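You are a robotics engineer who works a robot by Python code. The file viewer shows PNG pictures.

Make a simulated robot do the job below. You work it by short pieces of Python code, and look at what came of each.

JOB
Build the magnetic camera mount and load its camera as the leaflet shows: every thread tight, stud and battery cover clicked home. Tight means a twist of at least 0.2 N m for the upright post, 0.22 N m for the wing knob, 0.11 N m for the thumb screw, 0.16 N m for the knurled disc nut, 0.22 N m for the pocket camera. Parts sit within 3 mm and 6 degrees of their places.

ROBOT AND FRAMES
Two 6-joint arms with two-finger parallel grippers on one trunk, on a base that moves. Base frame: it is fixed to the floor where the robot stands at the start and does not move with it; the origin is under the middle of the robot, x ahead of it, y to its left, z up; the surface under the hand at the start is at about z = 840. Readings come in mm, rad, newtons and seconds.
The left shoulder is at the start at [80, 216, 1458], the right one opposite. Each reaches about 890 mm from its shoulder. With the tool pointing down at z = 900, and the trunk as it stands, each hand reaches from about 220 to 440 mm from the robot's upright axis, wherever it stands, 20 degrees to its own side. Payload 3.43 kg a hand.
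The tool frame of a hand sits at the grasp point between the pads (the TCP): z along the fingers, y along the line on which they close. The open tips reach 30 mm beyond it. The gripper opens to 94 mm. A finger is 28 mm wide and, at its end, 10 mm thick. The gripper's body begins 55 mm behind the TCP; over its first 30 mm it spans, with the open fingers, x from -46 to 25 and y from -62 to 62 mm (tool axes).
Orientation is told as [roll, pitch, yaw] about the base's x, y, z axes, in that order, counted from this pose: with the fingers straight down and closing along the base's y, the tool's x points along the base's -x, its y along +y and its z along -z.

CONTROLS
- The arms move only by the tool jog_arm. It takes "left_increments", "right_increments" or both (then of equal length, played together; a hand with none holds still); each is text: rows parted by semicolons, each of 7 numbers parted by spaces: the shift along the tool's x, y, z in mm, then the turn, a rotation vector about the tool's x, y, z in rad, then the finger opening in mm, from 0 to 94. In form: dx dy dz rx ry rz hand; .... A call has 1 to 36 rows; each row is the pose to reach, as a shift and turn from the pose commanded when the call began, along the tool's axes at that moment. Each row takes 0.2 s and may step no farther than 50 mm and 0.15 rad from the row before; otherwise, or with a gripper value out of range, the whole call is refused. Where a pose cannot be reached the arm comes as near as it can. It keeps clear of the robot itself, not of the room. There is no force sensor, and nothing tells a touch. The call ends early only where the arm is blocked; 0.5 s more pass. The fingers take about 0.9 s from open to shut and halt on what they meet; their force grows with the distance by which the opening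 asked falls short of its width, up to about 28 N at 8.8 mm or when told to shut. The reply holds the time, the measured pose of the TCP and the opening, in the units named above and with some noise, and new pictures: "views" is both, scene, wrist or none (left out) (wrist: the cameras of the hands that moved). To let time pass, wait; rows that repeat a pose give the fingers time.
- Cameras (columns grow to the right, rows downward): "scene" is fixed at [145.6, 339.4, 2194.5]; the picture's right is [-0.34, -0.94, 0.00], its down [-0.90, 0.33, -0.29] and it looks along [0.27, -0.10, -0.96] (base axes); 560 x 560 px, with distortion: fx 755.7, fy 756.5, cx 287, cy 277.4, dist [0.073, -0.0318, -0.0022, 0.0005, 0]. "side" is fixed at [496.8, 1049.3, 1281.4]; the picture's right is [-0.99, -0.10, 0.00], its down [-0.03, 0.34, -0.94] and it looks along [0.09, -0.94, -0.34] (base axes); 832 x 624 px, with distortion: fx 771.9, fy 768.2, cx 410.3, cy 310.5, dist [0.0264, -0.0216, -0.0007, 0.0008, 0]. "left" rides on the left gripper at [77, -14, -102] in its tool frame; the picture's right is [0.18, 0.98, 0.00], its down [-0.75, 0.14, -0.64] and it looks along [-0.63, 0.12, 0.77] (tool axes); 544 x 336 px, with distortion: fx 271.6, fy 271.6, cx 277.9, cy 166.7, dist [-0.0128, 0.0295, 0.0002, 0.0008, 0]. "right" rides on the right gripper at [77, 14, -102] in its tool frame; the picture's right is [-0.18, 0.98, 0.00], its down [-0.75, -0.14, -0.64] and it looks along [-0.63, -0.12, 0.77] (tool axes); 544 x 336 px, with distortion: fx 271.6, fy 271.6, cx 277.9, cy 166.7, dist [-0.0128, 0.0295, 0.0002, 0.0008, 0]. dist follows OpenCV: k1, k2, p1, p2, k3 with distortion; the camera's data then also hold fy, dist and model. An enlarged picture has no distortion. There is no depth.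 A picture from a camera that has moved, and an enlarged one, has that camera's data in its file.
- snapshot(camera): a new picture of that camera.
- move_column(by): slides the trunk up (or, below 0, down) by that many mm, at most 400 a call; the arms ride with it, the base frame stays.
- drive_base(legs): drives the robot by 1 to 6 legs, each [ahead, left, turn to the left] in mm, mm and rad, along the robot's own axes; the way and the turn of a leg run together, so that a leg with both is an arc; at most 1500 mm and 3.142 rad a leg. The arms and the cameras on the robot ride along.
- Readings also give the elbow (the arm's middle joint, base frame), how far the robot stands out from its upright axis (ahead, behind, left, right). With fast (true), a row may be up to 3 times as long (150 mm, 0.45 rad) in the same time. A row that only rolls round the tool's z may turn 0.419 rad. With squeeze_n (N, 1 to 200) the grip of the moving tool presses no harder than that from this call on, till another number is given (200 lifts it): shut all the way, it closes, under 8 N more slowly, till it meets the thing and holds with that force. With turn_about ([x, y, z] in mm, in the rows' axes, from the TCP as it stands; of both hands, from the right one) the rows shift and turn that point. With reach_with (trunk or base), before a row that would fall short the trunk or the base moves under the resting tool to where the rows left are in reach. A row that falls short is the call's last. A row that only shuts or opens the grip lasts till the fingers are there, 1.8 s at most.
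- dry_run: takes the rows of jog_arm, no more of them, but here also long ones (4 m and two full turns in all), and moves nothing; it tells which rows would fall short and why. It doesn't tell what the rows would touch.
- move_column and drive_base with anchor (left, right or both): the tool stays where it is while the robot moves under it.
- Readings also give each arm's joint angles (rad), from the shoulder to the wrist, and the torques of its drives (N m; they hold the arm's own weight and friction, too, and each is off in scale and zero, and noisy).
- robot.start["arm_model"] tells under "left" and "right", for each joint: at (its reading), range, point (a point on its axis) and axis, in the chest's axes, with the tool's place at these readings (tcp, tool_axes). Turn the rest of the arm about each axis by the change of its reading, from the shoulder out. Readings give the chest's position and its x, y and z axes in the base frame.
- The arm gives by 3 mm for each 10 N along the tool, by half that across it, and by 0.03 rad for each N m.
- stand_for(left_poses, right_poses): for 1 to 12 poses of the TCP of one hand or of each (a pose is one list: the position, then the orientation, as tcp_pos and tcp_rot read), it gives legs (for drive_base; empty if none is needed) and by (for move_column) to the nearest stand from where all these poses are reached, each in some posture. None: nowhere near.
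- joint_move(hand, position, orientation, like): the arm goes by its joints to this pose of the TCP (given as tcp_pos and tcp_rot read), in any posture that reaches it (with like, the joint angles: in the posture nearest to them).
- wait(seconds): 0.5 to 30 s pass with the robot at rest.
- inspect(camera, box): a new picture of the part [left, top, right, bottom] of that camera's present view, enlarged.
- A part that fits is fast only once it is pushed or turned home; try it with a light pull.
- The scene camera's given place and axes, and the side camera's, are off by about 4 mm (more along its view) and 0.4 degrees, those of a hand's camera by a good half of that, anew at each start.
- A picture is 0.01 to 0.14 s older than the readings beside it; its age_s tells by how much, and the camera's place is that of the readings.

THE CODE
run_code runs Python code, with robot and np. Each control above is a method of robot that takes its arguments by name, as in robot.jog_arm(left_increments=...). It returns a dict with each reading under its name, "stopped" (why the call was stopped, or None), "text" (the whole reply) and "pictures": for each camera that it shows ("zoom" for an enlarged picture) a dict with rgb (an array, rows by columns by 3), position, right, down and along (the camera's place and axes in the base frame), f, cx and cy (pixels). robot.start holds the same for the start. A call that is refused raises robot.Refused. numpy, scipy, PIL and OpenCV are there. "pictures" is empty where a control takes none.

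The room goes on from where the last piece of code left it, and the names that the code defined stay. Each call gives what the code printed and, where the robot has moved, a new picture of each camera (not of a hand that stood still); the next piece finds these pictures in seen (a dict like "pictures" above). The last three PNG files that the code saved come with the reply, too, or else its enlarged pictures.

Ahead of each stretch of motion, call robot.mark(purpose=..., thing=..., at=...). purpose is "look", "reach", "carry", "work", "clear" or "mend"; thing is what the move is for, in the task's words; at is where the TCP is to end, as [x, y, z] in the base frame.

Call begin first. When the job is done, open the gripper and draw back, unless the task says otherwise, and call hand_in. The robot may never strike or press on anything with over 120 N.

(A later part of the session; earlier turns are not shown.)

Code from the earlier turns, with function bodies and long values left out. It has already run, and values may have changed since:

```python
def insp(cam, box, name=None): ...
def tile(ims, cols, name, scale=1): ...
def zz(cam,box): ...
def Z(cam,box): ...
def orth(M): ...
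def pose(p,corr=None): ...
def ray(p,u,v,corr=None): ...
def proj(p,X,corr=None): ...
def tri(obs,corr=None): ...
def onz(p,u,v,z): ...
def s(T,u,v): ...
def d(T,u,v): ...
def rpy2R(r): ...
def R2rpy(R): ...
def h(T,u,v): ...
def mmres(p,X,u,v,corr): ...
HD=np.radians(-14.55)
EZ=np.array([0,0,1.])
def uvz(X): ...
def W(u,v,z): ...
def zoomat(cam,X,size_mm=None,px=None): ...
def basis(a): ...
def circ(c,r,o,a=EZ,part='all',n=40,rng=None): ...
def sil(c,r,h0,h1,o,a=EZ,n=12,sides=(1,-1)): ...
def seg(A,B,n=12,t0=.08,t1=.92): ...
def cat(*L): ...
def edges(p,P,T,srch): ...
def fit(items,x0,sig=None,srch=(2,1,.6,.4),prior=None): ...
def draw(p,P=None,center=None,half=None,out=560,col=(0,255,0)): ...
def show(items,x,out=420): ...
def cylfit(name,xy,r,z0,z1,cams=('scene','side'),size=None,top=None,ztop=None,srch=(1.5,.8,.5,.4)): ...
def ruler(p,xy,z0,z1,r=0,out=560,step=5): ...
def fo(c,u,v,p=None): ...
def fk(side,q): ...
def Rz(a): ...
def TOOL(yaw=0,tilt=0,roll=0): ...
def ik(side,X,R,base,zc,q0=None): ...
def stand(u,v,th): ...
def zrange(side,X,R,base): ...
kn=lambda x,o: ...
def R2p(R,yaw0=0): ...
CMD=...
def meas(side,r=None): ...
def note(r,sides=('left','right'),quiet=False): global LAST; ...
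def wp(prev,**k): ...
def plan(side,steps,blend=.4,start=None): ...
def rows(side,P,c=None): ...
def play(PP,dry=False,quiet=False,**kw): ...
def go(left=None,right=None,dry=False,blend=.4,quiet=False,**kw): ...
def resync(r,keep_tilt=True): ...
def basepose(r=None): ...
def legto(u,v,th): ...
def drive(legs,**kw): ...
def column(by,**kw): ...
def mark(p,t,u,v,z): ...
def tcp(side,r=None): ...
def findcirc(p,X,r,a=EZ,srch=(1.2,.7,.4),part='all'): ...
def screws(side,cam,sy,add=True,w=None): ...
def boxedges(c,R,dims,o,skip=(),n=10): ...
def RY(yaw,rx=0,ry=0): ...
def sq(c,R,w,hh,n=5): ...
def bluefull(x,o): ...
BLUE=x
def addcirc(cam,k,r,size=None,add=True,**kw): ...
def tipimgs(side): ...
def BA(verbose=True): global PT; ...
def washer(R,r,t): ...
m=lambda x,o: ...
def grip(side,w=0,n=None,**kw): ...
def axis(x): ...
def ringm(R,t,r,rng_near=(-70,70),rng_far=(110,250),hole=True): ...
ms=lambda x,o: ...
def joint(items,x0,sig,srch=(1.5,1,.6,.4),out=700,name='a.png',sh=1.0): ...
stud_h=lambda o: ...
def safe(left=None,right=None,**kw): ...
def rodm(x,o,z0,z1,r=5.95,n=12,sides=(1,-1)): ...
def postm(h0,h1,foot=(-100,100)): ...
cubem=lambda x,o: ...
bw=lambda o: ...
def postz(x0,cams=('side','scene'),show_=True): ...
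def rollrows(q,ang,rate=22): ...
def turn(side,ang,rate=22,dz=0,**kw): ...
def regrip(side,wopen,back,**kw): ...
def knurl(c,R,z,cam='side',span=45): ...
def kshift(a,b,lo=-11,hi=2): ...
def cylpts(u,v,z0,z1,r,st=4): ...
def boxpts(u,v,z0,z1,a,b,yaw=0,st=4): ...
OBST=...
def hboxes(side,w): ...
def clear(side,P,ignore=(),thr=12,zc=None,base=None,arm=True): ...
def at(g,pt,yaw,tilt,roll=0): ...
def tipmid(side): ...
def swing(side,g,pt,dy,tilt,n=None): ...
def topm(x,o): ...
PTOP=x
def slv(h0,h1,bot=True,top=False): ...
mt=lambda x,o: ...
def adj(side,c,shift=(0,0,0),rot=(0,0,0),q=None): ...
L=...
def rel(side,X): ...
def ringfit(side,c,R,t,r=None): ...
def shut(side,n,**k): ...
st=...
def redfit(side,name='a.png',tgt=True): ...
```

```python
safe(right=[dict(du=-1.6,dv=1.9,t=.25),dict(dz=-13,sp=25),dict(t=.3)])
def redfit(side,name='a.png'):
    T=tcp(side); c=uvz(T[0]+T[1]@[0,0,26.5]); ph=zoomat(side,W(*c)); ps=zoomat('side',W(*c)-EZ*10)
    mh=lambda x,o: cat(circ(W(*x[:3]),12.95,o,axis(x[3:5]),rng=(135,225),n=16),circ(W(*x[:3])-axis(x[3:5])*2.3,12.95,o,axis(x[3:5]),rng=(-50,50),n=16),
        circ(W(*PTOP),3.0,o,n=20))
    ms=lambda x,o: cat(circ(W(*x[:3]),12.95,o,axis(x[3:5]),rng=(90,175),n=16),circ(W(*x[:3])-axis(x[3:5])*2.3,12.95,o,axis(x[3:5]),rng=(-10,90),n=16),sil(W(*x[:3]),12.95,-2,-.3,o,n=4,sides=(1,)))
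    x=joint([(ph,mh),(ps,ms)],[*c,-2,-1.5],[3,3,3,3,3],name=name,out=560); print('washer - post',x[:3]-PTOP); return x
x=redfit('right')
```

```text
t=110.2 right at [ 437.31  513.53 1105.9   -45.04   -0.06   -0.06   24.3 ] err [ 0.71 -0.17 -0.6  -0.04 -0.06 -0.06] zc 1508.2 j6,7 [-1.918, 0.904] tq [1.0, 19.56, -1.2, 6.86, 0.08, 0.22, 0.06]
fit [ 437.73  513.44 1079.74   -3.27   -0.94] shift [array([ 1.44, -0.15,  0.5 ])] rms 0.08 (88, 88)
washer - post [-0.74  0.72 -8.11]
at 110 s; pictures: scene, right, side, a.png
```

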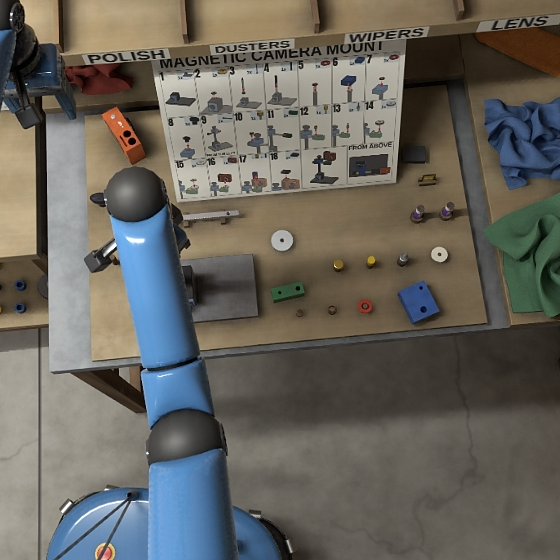

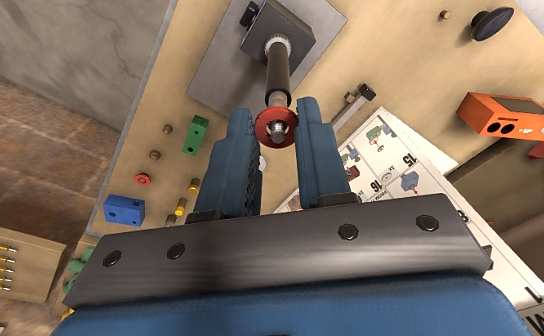

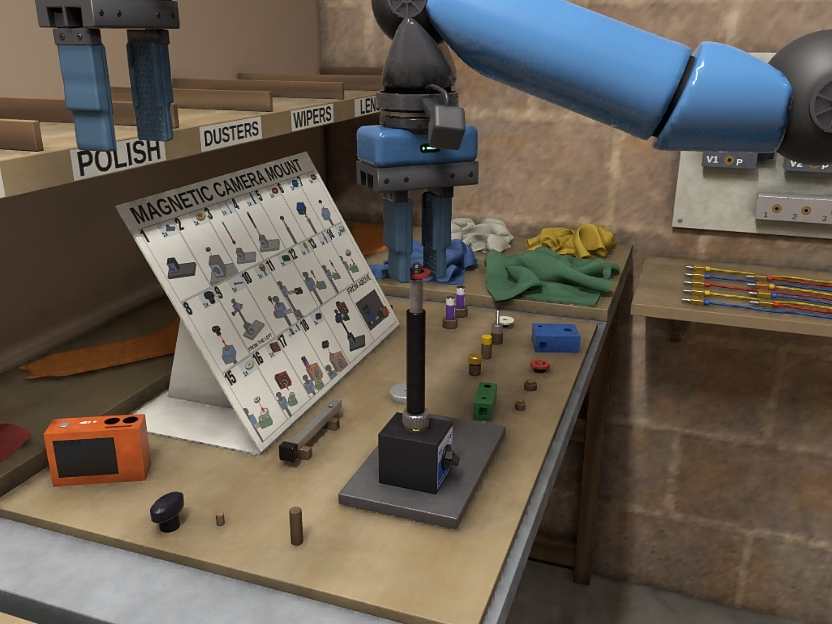

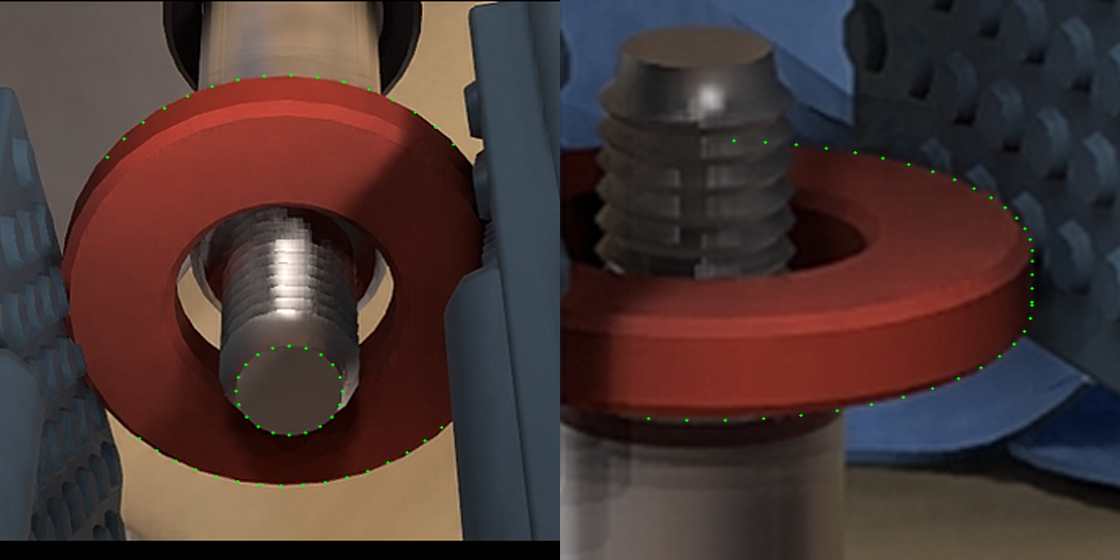

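```python
safe(right=[dict(du=.6,dv=-.6,t=.2),dict(dz=-8,sp=15),dict(dz=-26.5,sp=40),dict(t=.3)])
tile([zoomat('side',W(438.4,512.8,1055))['rgb']],1,'a.png')
```

```text
t=112.7 right at [ 437.5   514.41 1071.4   -45.04   -0.17   -0.06   24.3 ] err [ 0.3   1.31 -0.6  -0.04 -0.17 -0.06] zc 1508.2 j6,7 [-1.824, 0.902] tq [2.11, 18.58, -1.28, 6.45, -0.1, 0.09, 0.02]
at 113 s; pictures: scene, right, side, a.png
```

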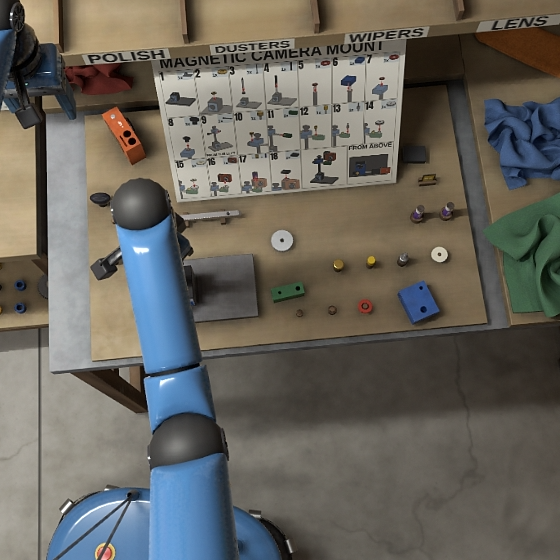

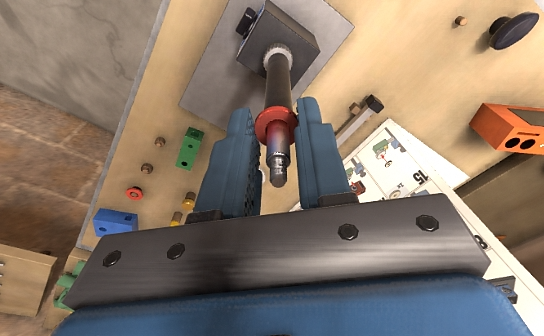

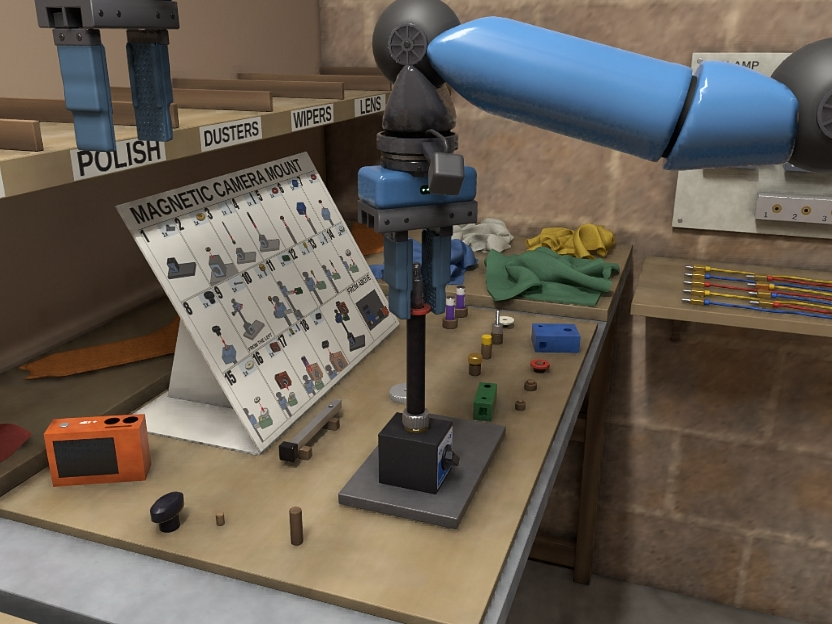

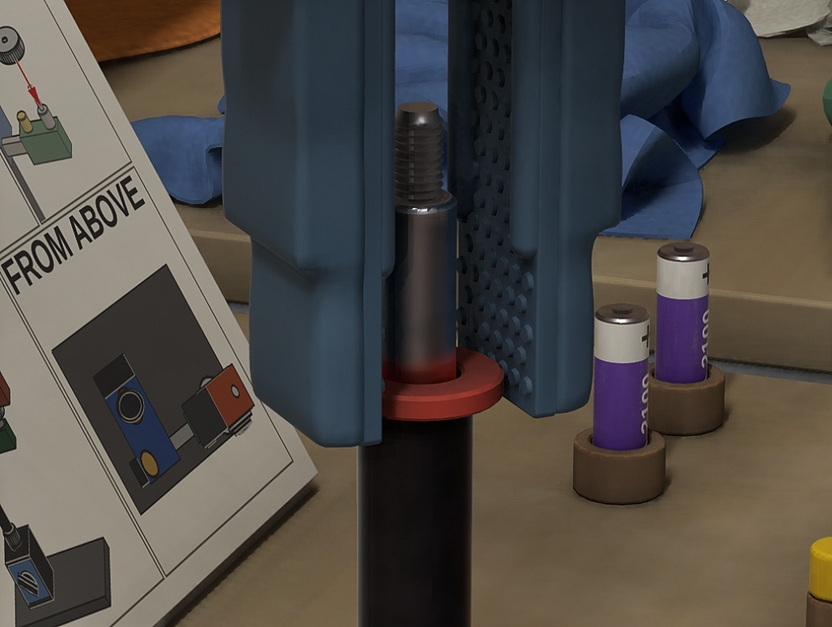

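```python
by=BLUE[3]; gb=np.array([BLUE[0]+12*np.cos(np.radians(by)),BLUE[1]+12*np.sin(np.radians(by))]); print(gb)
st=[dict(w=40),dict(t=.3),dict(dz=14,du=22,dv=-22,sp=100),dict(u=455,v=400,z=1085,yaw=-70),dict(u=gb[0],v=gb[1],z=1025,yaw=by-360,w=68),dict(t=.2)]
clear('right',plan('right',st)[2:])
mark('clear','red washer',gb[0],gb[1],1025)
safe(right=st)
mark('reach','blue clamp block',gb[0],gb[1],885.5)
column(-115)
def bluetop(x,o,holes=True):
    R=RY(x[3],*(x[4:6] if len(x)>4 else (0,0))); c=W(*x[:3]); L=[boxedges(c,R,[62.85,49.9,25.8],o)]
    if holes: L+=[circ(c+R[:,0]*17.44,6.05,o,R[:,2],n=20),circ(c-R[:,0]*20.44+R[:,1]*13.95,3.28,o,R[:,2],n=14)]
    return cat(*L)
it=[(zoomat('right',W(*BLUE[:3]),75),bluetop)]
x=fit(it,BLUE[:4],[3,3,.2,2]); print(x,fit.rms,rel('right',x),x[3]-360-meas('right')[3]); tile(show(it,x,600),1,'a.png')
```

```text
[363.28  83.4 ]
clearance right {'post': (10.7, 'f+', 0.0), 'sleeve': (7.7, 'f+', 0.0)}
t=118.3 right at [ 364.54   84.59 1023.9  -162.04   -0.     -0.11   67.3 ] err [ 1.26  1.19 -1.1  -0.11 -0.   -0.11] zc 1508.2 j6,7 [-1.52, 2.178] tq [1.15, 21.12, -1.21, 7.2, 0.07, 0.23, 0.01]
t=120.2 left at [ 626.3   651.95 1119.     -0.06    0.17    0.06   56.5 ] err [-1.7   1.95  2.   -0.06  0.17  0.06] zc 1392.8 j6,7 [-1.813, 0.326] tq [-0.2, 23.2, -0.86, 7.71, 0.04, 0.06, 0.0]
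t=120.2 right at [ 363.22   85.29  910.2  -162.04   -0.11   -0.11   67.3 ] err [-0.06  1.88  0.2  -0.11 -0.11 -0.11] zc 1392.8 j6,7 [-1.522, 2.176] tq [0.98, 21.92, -1.23, 6.75, 0.1, 0.36, 0.04]
chest moved -115.40000000000009
[372.92  84.26 878.02 198.17] 0.06958455502501959 [ 8.84  4.04 32.19] 0.20775749255145115
at 120 s; pictures: scene, right, left, side, a.png
```

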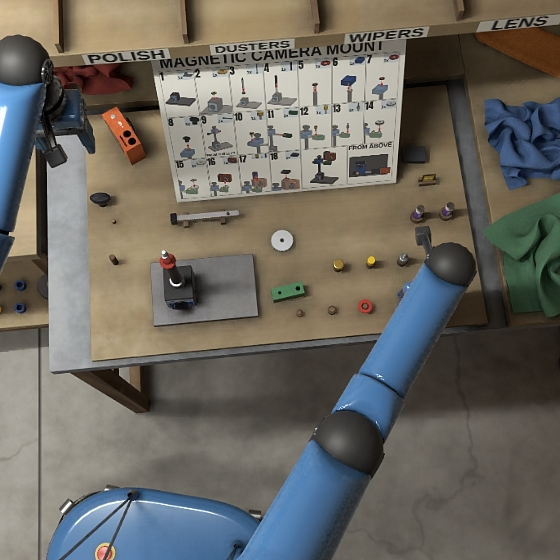

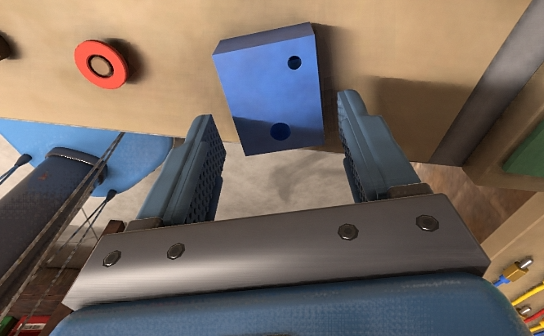

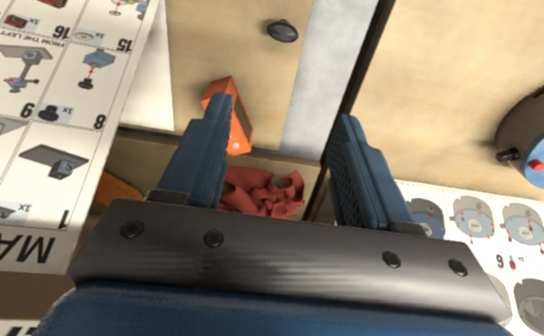

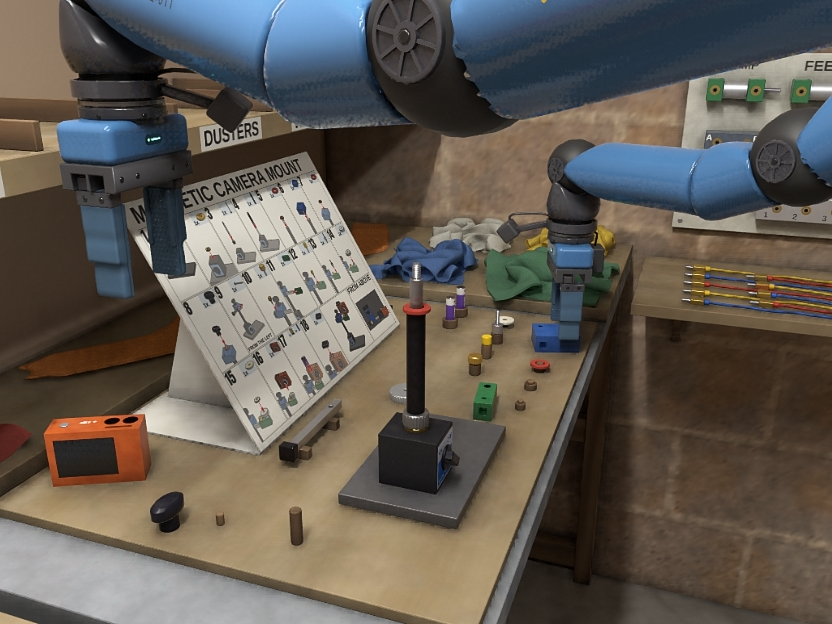

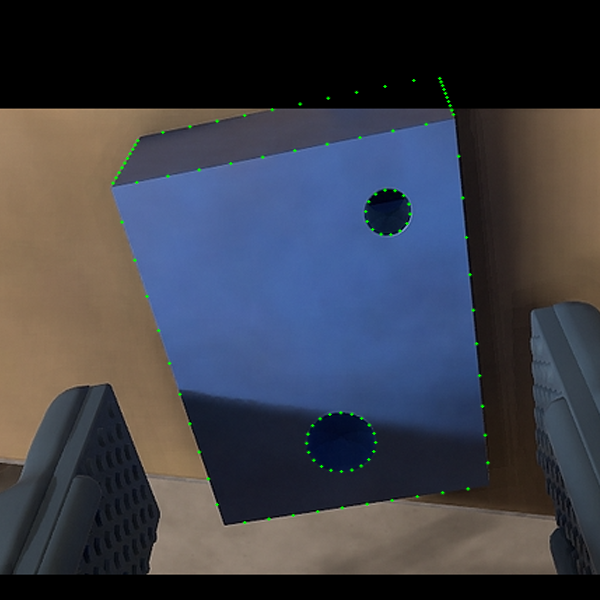

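```python
safe(right=[dict(du=-1.2,dv=-4.0,dz=-8,sp=60),dict(z=886,sp=60),dict(t=.3)])
it=[(zoomat('right',W(*BLUE[:3]),85),bluetop)]
x=fit(it,x,[3,3,.5,2]); e=rel('right',x); print(x,fit.rms,e)
if abs(e[1]-.5)<1.5:
    shut('right',200)
    mark('carry','blue clamp block',433,512.8,1125)
    column(115)
    c=uvz(tcp('right')[0]+tcp('right')[1]@e); it=[(zoomat('right',W(*c),85),bluetop)]
    x=fit(it,[*c,meas('right')[3]+360,0,0],[3,3,3,2,2,2]); print(x,fit.rms,rel('right',x),x[3]-360-meas('right')[3])
tile(show(it,x,600),1,'a.png')
```

```text
t=121.5 right at [ 362.64   79.97  885.1  -162.04   -0.11    0.     67.3 ] err [ 0.56  0.57 -0.9  -0.11 -0.11  0.  ] zc 1392.7 j6,7 [-1.398, 2.171] tq [0.9, 21.23, -1.27, 6.95, 0.08, 0.2, 0.06]
[374.12  84.39 878.69 198.17] 0.09309058133690103 [12.27 -0.66  6.43]
t=122.7 right at [ 362.03   80.33  884.3  -161.86    0.06   -0.4    50.2 ] err [-0.05  0.93 -1.7   0.06  0.06 -0.4 ] zc 1392.2 j6,7 [-1.395, 2.166] tq [2.07, 23.49, -1.22, 7.53, -0.24, 0.69, 0.08]
t=124.7 left at [ 628.17  649.13 1230.8    -0.06    0.06    0.06   56.5 ] err [ 0.17 -0.87 -1.2  -0.06  0.06  0.06] zc 1505.9 j6,7 [-1.81, 0.326] tq [0.02, 24.0, -0.93, 8.13, 0.04, -0.09, -0.03]
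t=124.7 right at [ 363.62   78.57  998.7  -162.04    0.17   -0.23   50.2 ] err [ 1.54 -0.83 -2.3  -0.11  0.17 -0.23] zc 1505.9 j6,7 [-1.403, 2.168] tq [0.87, 25.5, -1.19, 8.63, 0.14, 0.22, 0.06]
chest moved 113.70000000000005
[374.8   80.36 992.71 198.46  -0.01   0.08] 0.08578219826849312 [11.2   1.77  5.95] 0.4923046105071478
at 125 s; pictures: scene, right, left, side, a.png
```

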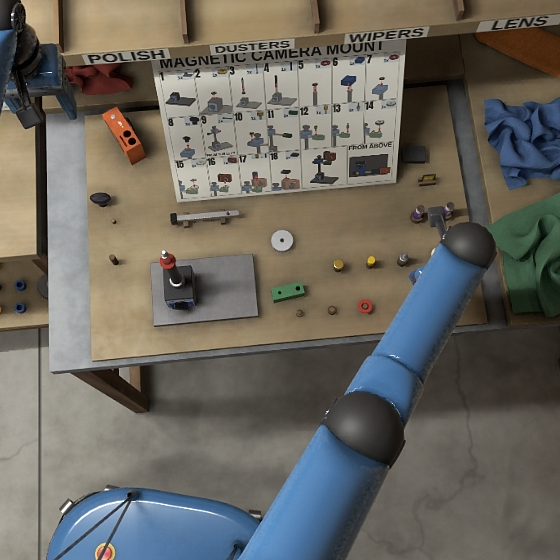

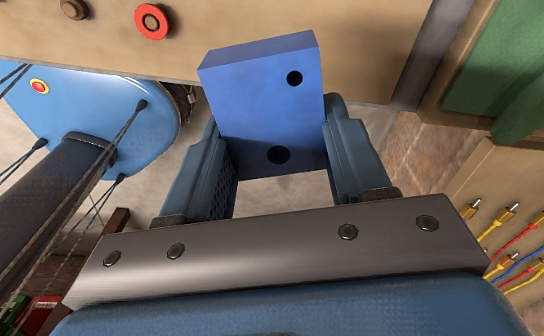

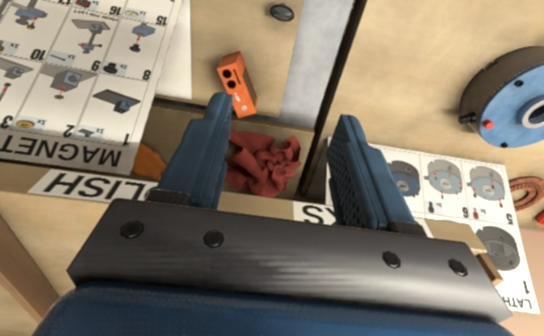

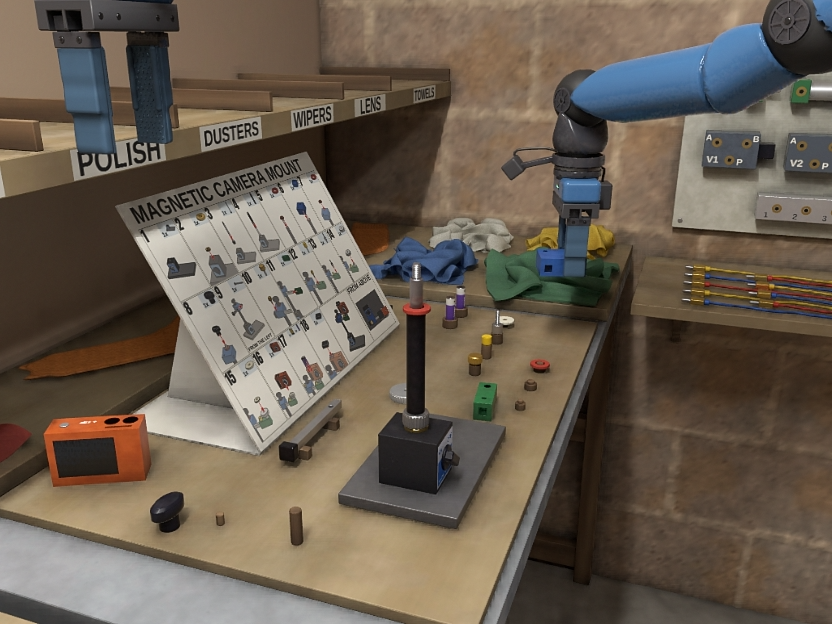

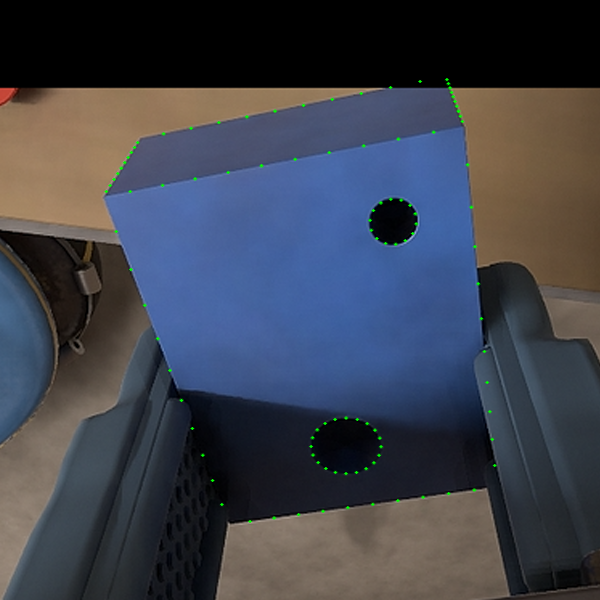

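```python
st=[dict(u=430,v=300,z=1100,yaw=-70),dict(u=440,v=430,z=1130,yaw=-15),dict(u=431.6,v=513,z=1131,yaw=0,sp=150),dict(z=1124.5,sp=40),dict(t=.3)]
P=plan('right',st); P[:,6]=50; clear('right',P); safe(right=st)
def bluefit(x0=None,name='a.png',tip=False):
    T=tcp('right'); c=uvz(T[0]+T[1]@[12,0,6]); x0=[*c,meas('right')[3],0,0] if x0 is None else x0
    ph=zoomat('right',W(*c)-EZ*10,110); ps=zoomat('side',W(*c)-EZ*15)
    def mh(x,o):
        R=RY(x[3],x[4],x[5]); c=W(*x[:3]); L=[boxedges(c,R,[62.85,49.9,25.8],o,skip=[(0,1,1),(0,-1,1)]),circ(c+R[:,0]*17.44,6.05,o,R[:,2],n=20),circ(c-R[:,0]*20.44+R[:,1]*13.95,3.28,o,R[:,2],n=14)]
        L+=[seg(c+R@[-31.4,sy*24.95,0],c+R@[-5,sy*24.95,0],6) for sy in(1,-1)]
        if tip: L.append(circ(W(*PTOP),3.0,o,rng=(100,260),n=14))
        return cat(*L)
    def ms(x,o):
        R=RY(x[3],x[4],x[5]); c=W(*x[:3]); P=lambda a,b,h_: c+R@[a,b,h_]
        return cat(seg(P(-31.42,24.95,0),P(-31.42,24.95,-25.8)),seg(P(-31.42,-24.95,0),P(-31.42,-24.95,-25.8)),seg(P(-31.42,24.95,0),P(-31.42,-24.95,0)),seg(P(-31.42,24.95,-25.8),P(-31.42,-24.95,-25.8)),
          seg(P(-31.42,24.95,0),P(-10,24.95,0),6),seg(P(-31.42,24.95,-25.8),P(-10,24.95,-25.8),6),seg(P(31.42,24.95,0),P(31.42,24.95,-25.8)),sq(P(-20.44,24.95,-14.89),R,10.6,10.6))
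    x=joint([(ph,mh),(ps,ms)],x0,[3,3,3,2,2,2],name=name,srch=(2,1.2,.6,.4))
    R=Rz(-HD)@RY(*x[3:6]); hb=x[:3]+R@[17.44,0,-25.8]; print('hole bottom - post top',hb-PTOP); return x,hb
xb,hb=bluefit()
```

```text
clearance right {}
t=130.6 right at [ 430.84  512.99 1122.9    -0.23   -0.06   -0.     50.2 ] err [-0.76 -0.01 -1.6  -0.23 -0.06 -0.  ] zc 1506.6 j6,7 [-1.984, 0.122] tq [0.8, 21.86, -1.17, 8.41, 0.1, 0.11, 0.07]
fit [ 417.95  513.02 1116.58   -0.05   -0.12    0.29] shift [array([-0.59, -0.22,  1.93])] rms 0.11 (185, 188)
hole bottom - post top [-3.21  0.23  2.84]
at 131 s; pictures: scene, right, side, a.png
```

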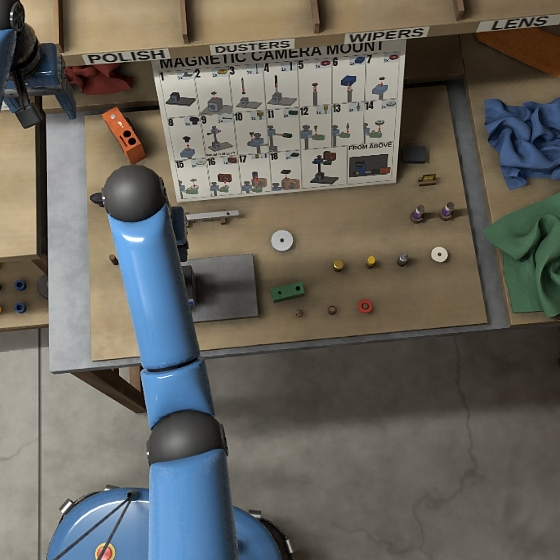

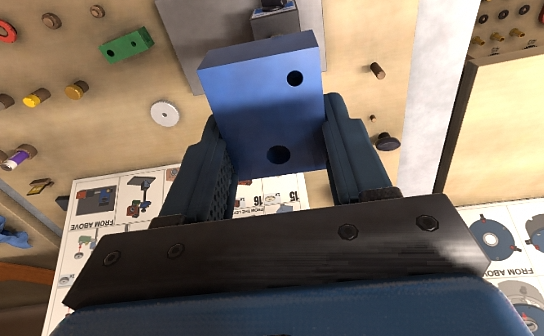

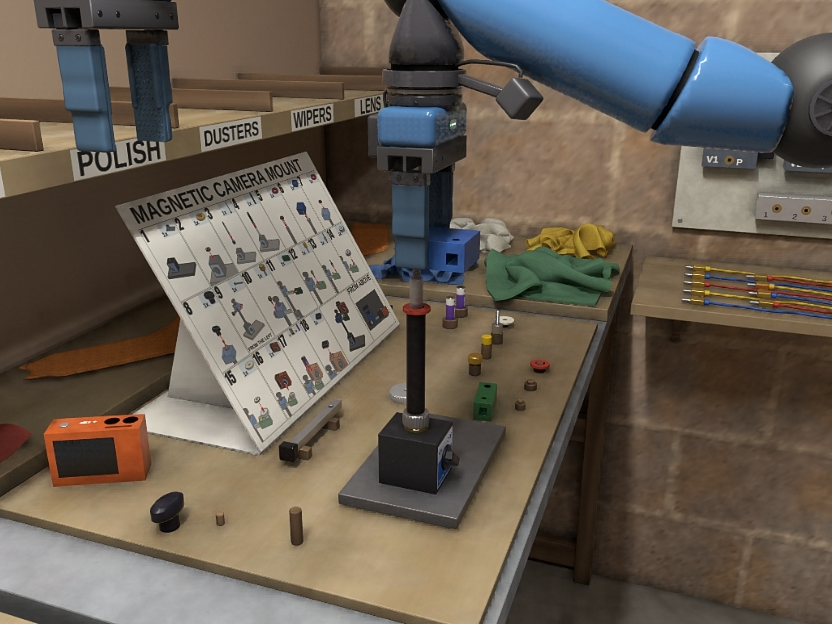

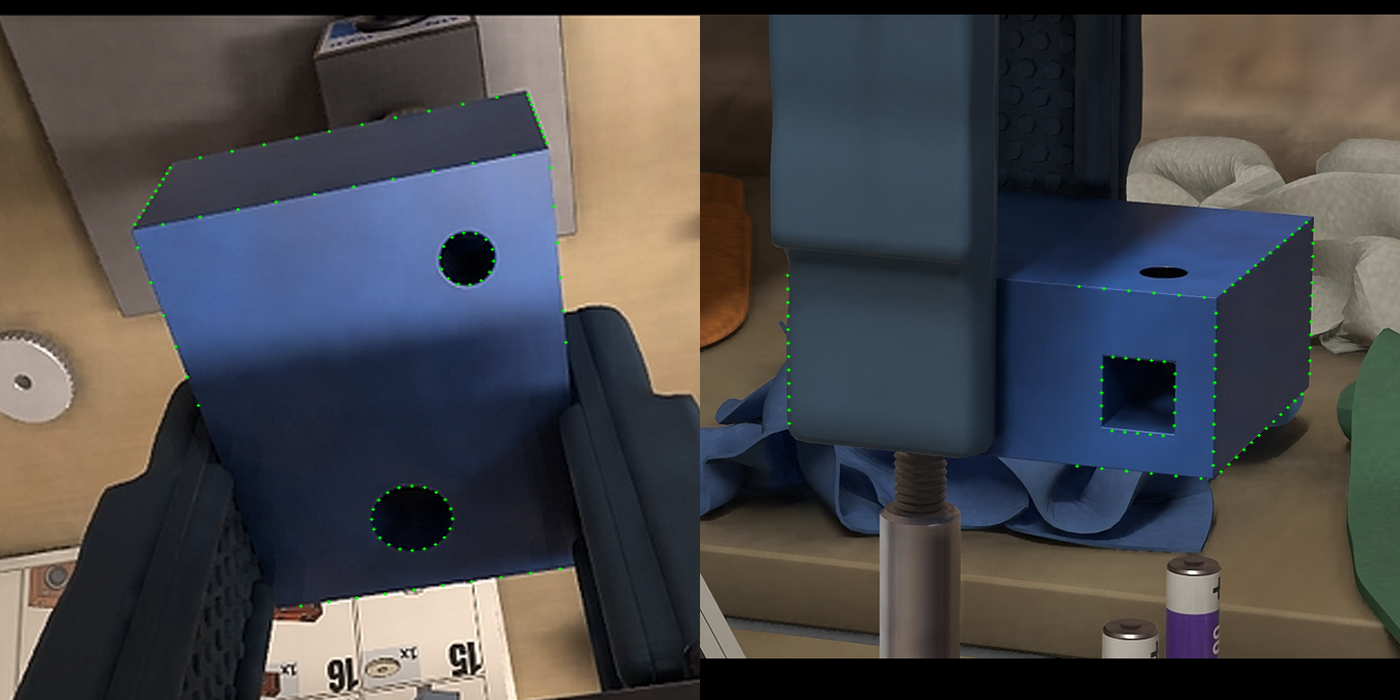

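```python
safe(right=[dict(du=2.7,dv=-.2,t=.3),dict(t=.2),dict(dz=-14,sp=22),dict(t=.3)])
xb,hb=bluefit(xb+[3,0,-14,0,0,0])
p=zoomat('right',W(*hb)+EZ*25); im=p['rgb'].astype(float); im=np.clip(255*(im/90)**.7,0,255).astype(np.uint8); p2=dict(p,rgb=im)
tile([draw(p2,circ(W(*PTOP),3,pose(p)[0])[0],center=W(*hb)+EZ*25,half=150,out=600)],1,'b.png')
```

```text
t=132.7 right at [ 434.33  513.48 1110.2    -0.23   -0.06   -0.     50.2 ] err [ 0.03  0.68 -0.3  -0.23 -0.06 -0.  ] zc 1506.6 j6,7 [-1.943, 0.122] tq [0.83, 22.02, -1.23, 8.45, 0.09, 0.07, 0.06]
fit [ 420.54  512.17 1103.13   -0.07   -0.22    0.29] shift [array([1.43, 1.2 , 0.7 ])] rms 0.11 (183, 188)
hole bottom - post top [ -0.62  -0.67 -10.62]
at 133 s; pictures: scene, right, side, a.png, b.png
```

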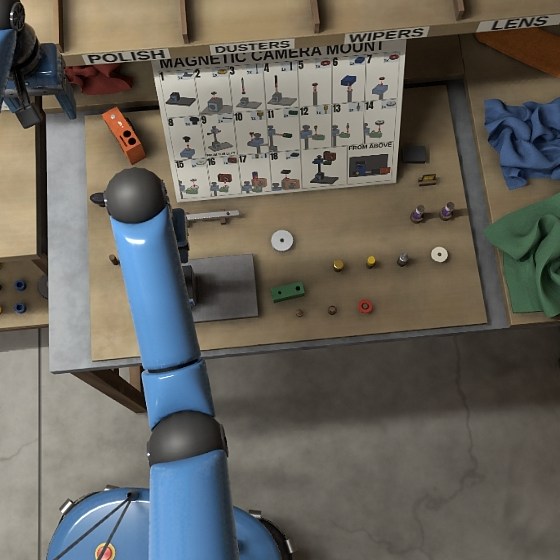

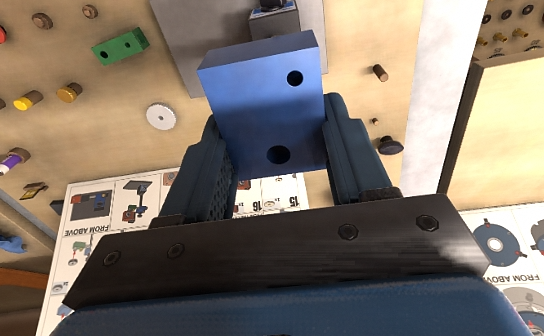

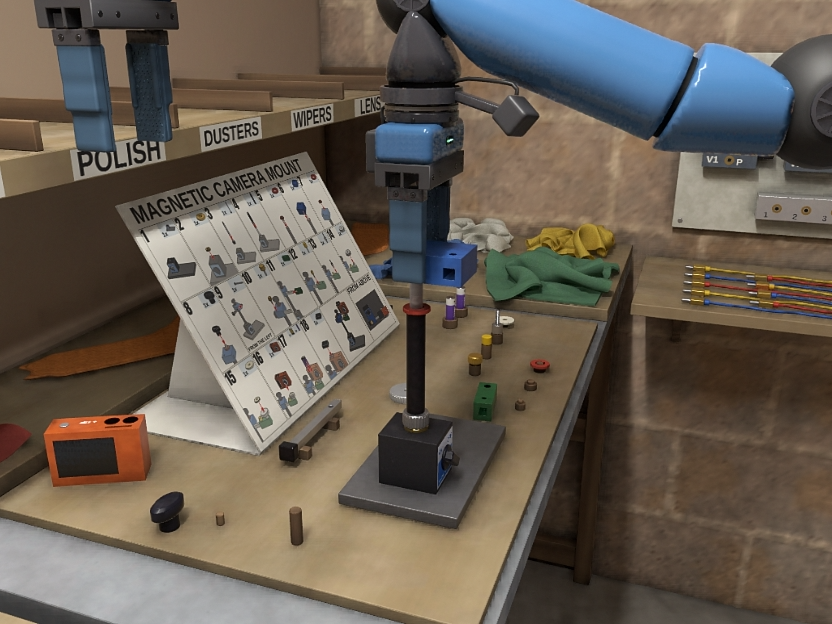

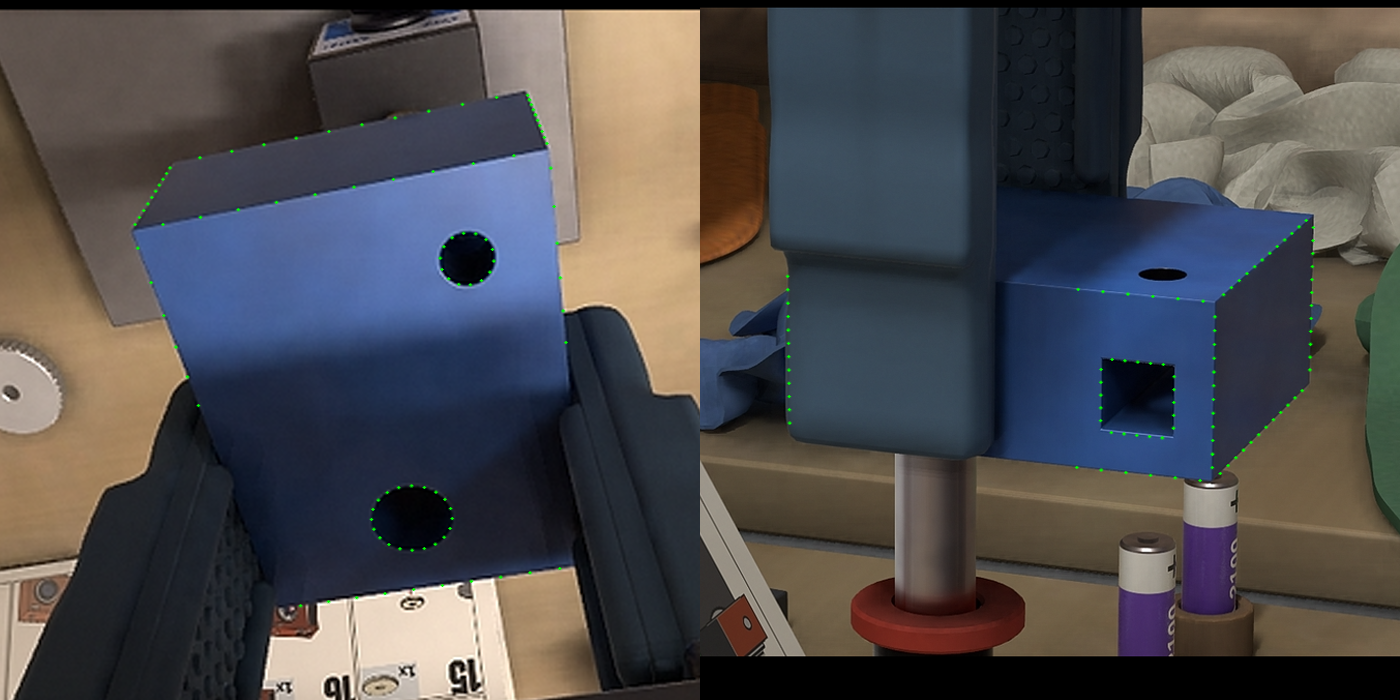

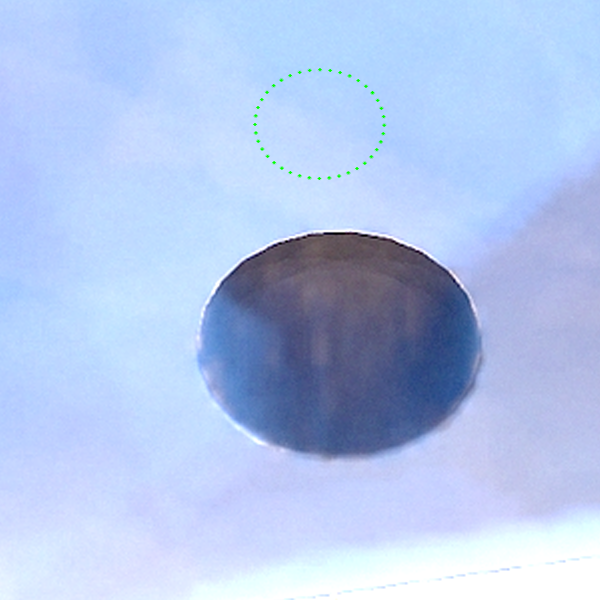

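```python
safe(right=[dict(du=.7,dv=.1,t=.2),dict(dz=-8,sp=12),dict(t=.3)])
xb,hb=bluefit(xb+[.7,0.3,-8,0,0,0])
```

```text
t=134.5 right at [ 434.99  512.93 1102.3    -0.23   -0.06   -0.     50.2 ] err [-0.01  0.03 -0.2  -0.23 -0.06 -0.  ] zc 1506.3 j6,7 [-1.918, 0.122] tq [1.13, 23.11, -1.26, 8.99, 0.02, 0.4, 0.06]
fit [ 421.02  513.38 1094.67   -0.04   -0.27    0.33] shift [array([1.47, 0.51, 1.36])] rms 0.11 (184, 188)
hole bottom - post top [ -0.16   0.53 -19.08]
at 135 s; pictures: scene, right, side, a.png
```

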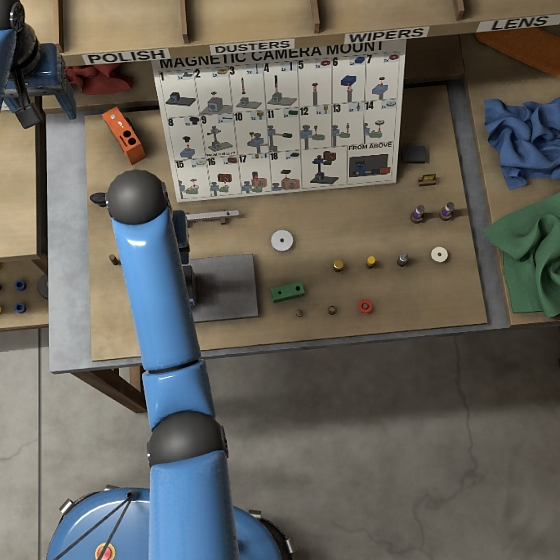

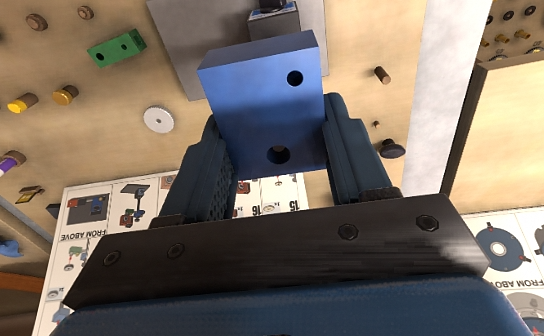

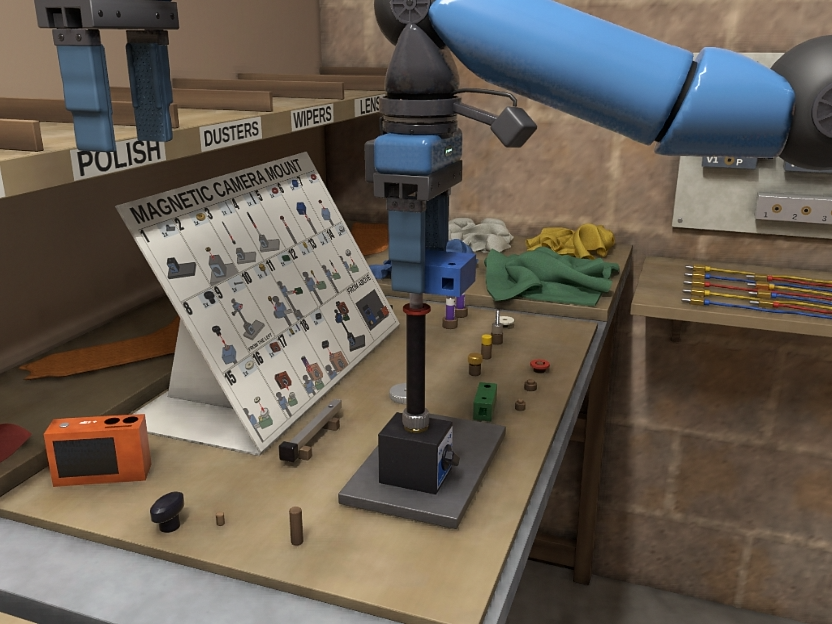

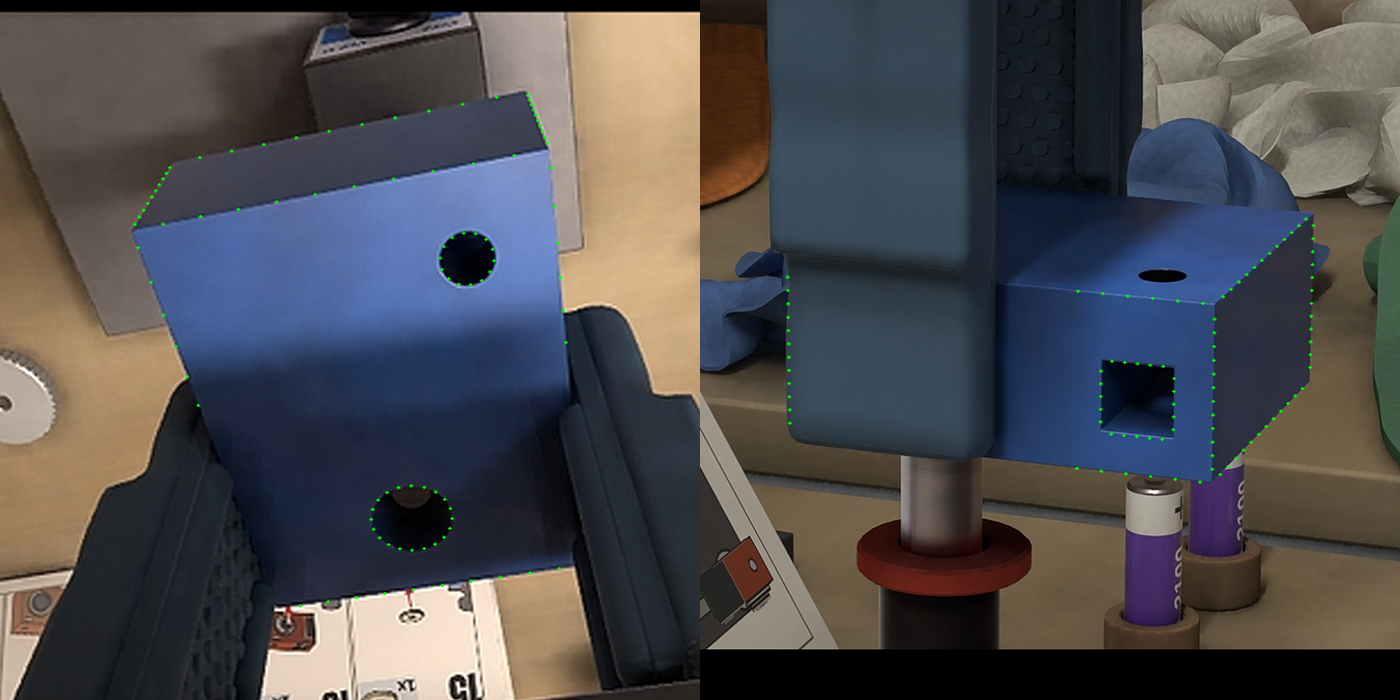

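```python
safe(right=[dict(dz=-20,sp=35),dict(dz=-4.6,sp=12),dict(t=.3)])
xb,hb=bluefit(xb+[0,0,-24.3,0,0,0])
```

```text
t=136.4 right at [ 434.91  513.63 1079.2    -0.23    0.06    0.     50.2 ] err [-0.09  0.73  1.3  -0.23  0.06  0.  ] zc 1506.3 j6,7 [-1.855, 0.122] tq [0.91, 19.68, -1.23, 7.61, 0.13, -0.06, 0.06]
fit [ 421.09  512.14 1071.53   -0.08   -0.26    0.18] shift [array([0.92, 1.01, 1.  ])] rms 0.16 (174, 188)
hole bottom - post top [ -0.03  -0.71 -42.18]
at 136 s; pictures: scene, right, side, a.png
```

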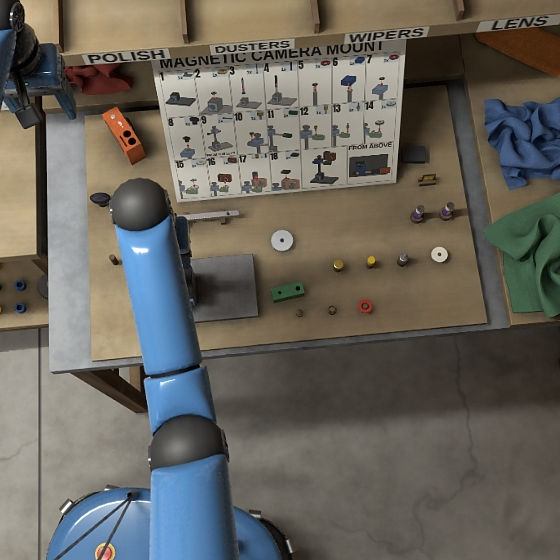

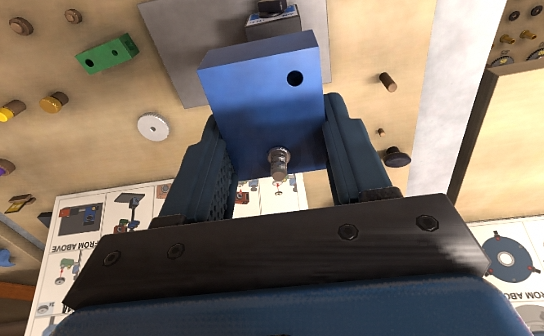

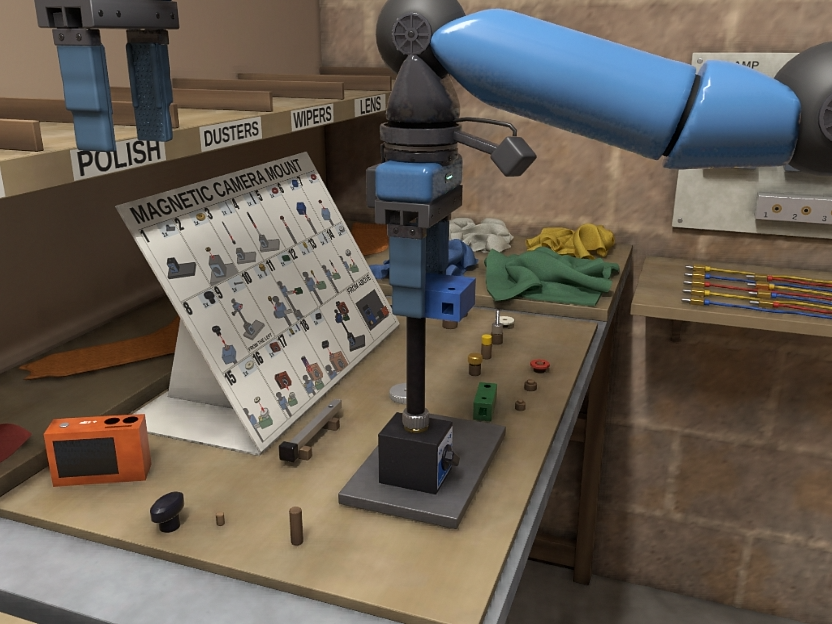

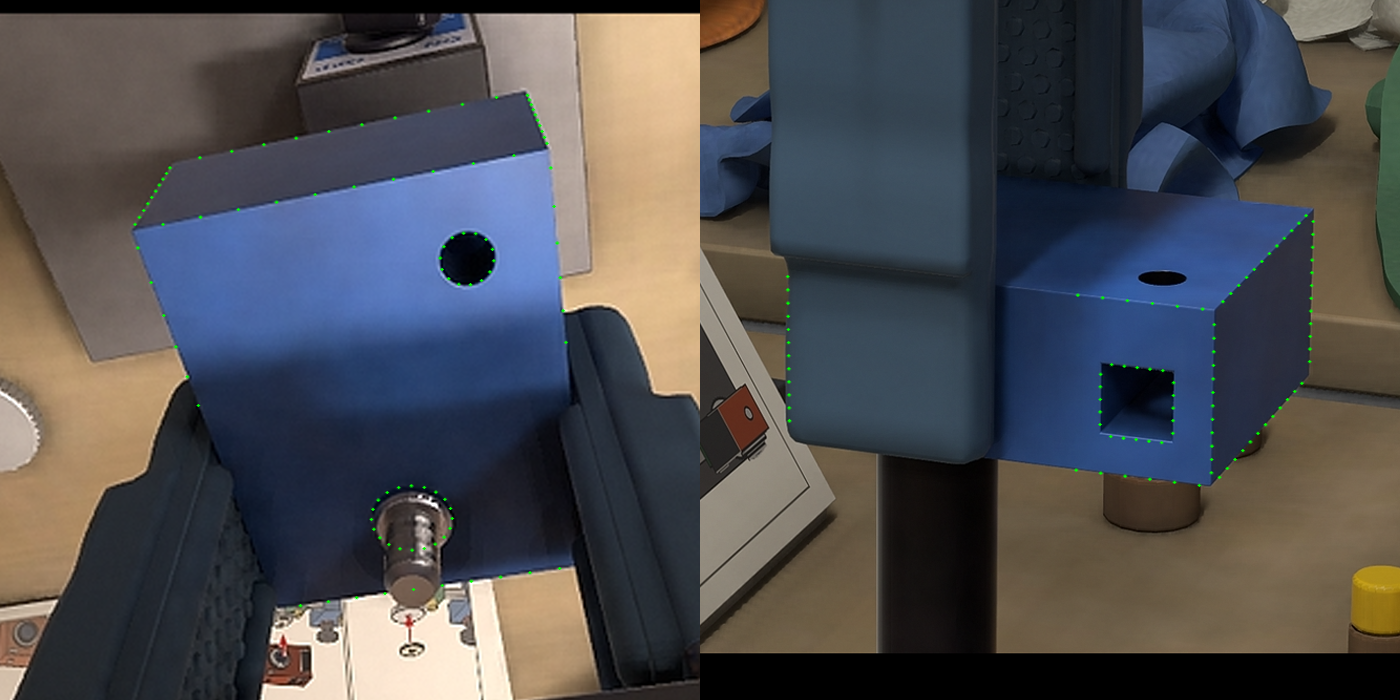

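```python
OBST['blue']=boxpts(421,512.7,1045.5,1071.3,63,50)
st=[dict(w=66),dict(t=.3),dict(dz=47,sp=130),dict(u=440,v=440,z=1122),dict(u=400,v=270,z=1020,w=42),dict(u=378,v=182.8,z=945,w=38),dict(t=.2)]
clear('right',plan('right',st)[2:])
mark('clear','blue clamp block',378,183,945)
safe(right=st)
mark('reach','red washer',378.4,183.6,889)
column(-42)
safe(right=[dict(z=889.3,sp=50),dict(t=.3)])
x=ringfit('right',[378.3,183.6,863.3],12.95,2.3)
it=[(zoomat(c,W(421,512.7,1065),90),bluetop) for c in('side','scene')]
xb=fit(it,xb,[3,3,3,2,2,2]); print('blue',xb,fit.rms); tile(show(it,xb,500),2,'b.png')
```

```text
clearance right {'post': (2.7, 'f+', 5.5), 'blue': (0.0, 'f+', 0.0)}
t=141.5 right at [376.01 181.69 945.5   -0.06  -0.     0.06  38.1 ] err [-1.99 -1.11  0.5  -0.06 -0.    0.06] zc 1506.3 j6,7 [-1.388, -0.497] tq [0.78, 19.08, -1.25, 6.94, -0.01, 0.17, 0.09]
t=142.6 left at [ 627.48  650.19 1189.6    -0.06    0.06    0.06   56.5 ] err [-0.52  0.19 -0.4  -0.06  0.06  0.06] zc 1467.6 j6,7 [-1.806, 0.326] tq [0.1, 23.4, -0.65, 8.24, 0.01, 0.02, 0.0]
t=142.6 right at [376.47 181.91 904.    -0.06  -0.     0.06  38.1 ] err [-1.53 -0.89  1.   -0.06 -0.    0.06] zc 1467.6 j6,7 [-1.367, -0.497] tq [0.95, 19.33, -1.15, 6.55, 0.07, 0.28, 0.05]
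chest moved -38.700000000000045
t=144.4 right at [375.39 181.32 888.4   -0.06  -0.     0.06  38.1 ] err [-2.61 -1.48 -0.9  -0.06 -0.    0.06] zc 1466.2 j6,7 [-1.302, -0.497] tq [0.91, 19.76, -1.16, 6.46, 0.07, 0.2, 0.05]
ring [379.6  182.54 863.64] 0.1 in tool [-4.21  1.19 24.76]
blue [ 420.87  512.85 1071.47    0.13   -0.2    -0.8 ] 0.14589410542103384
at 144 s; pictures: scene, right, left, side, a.png, b.png
```

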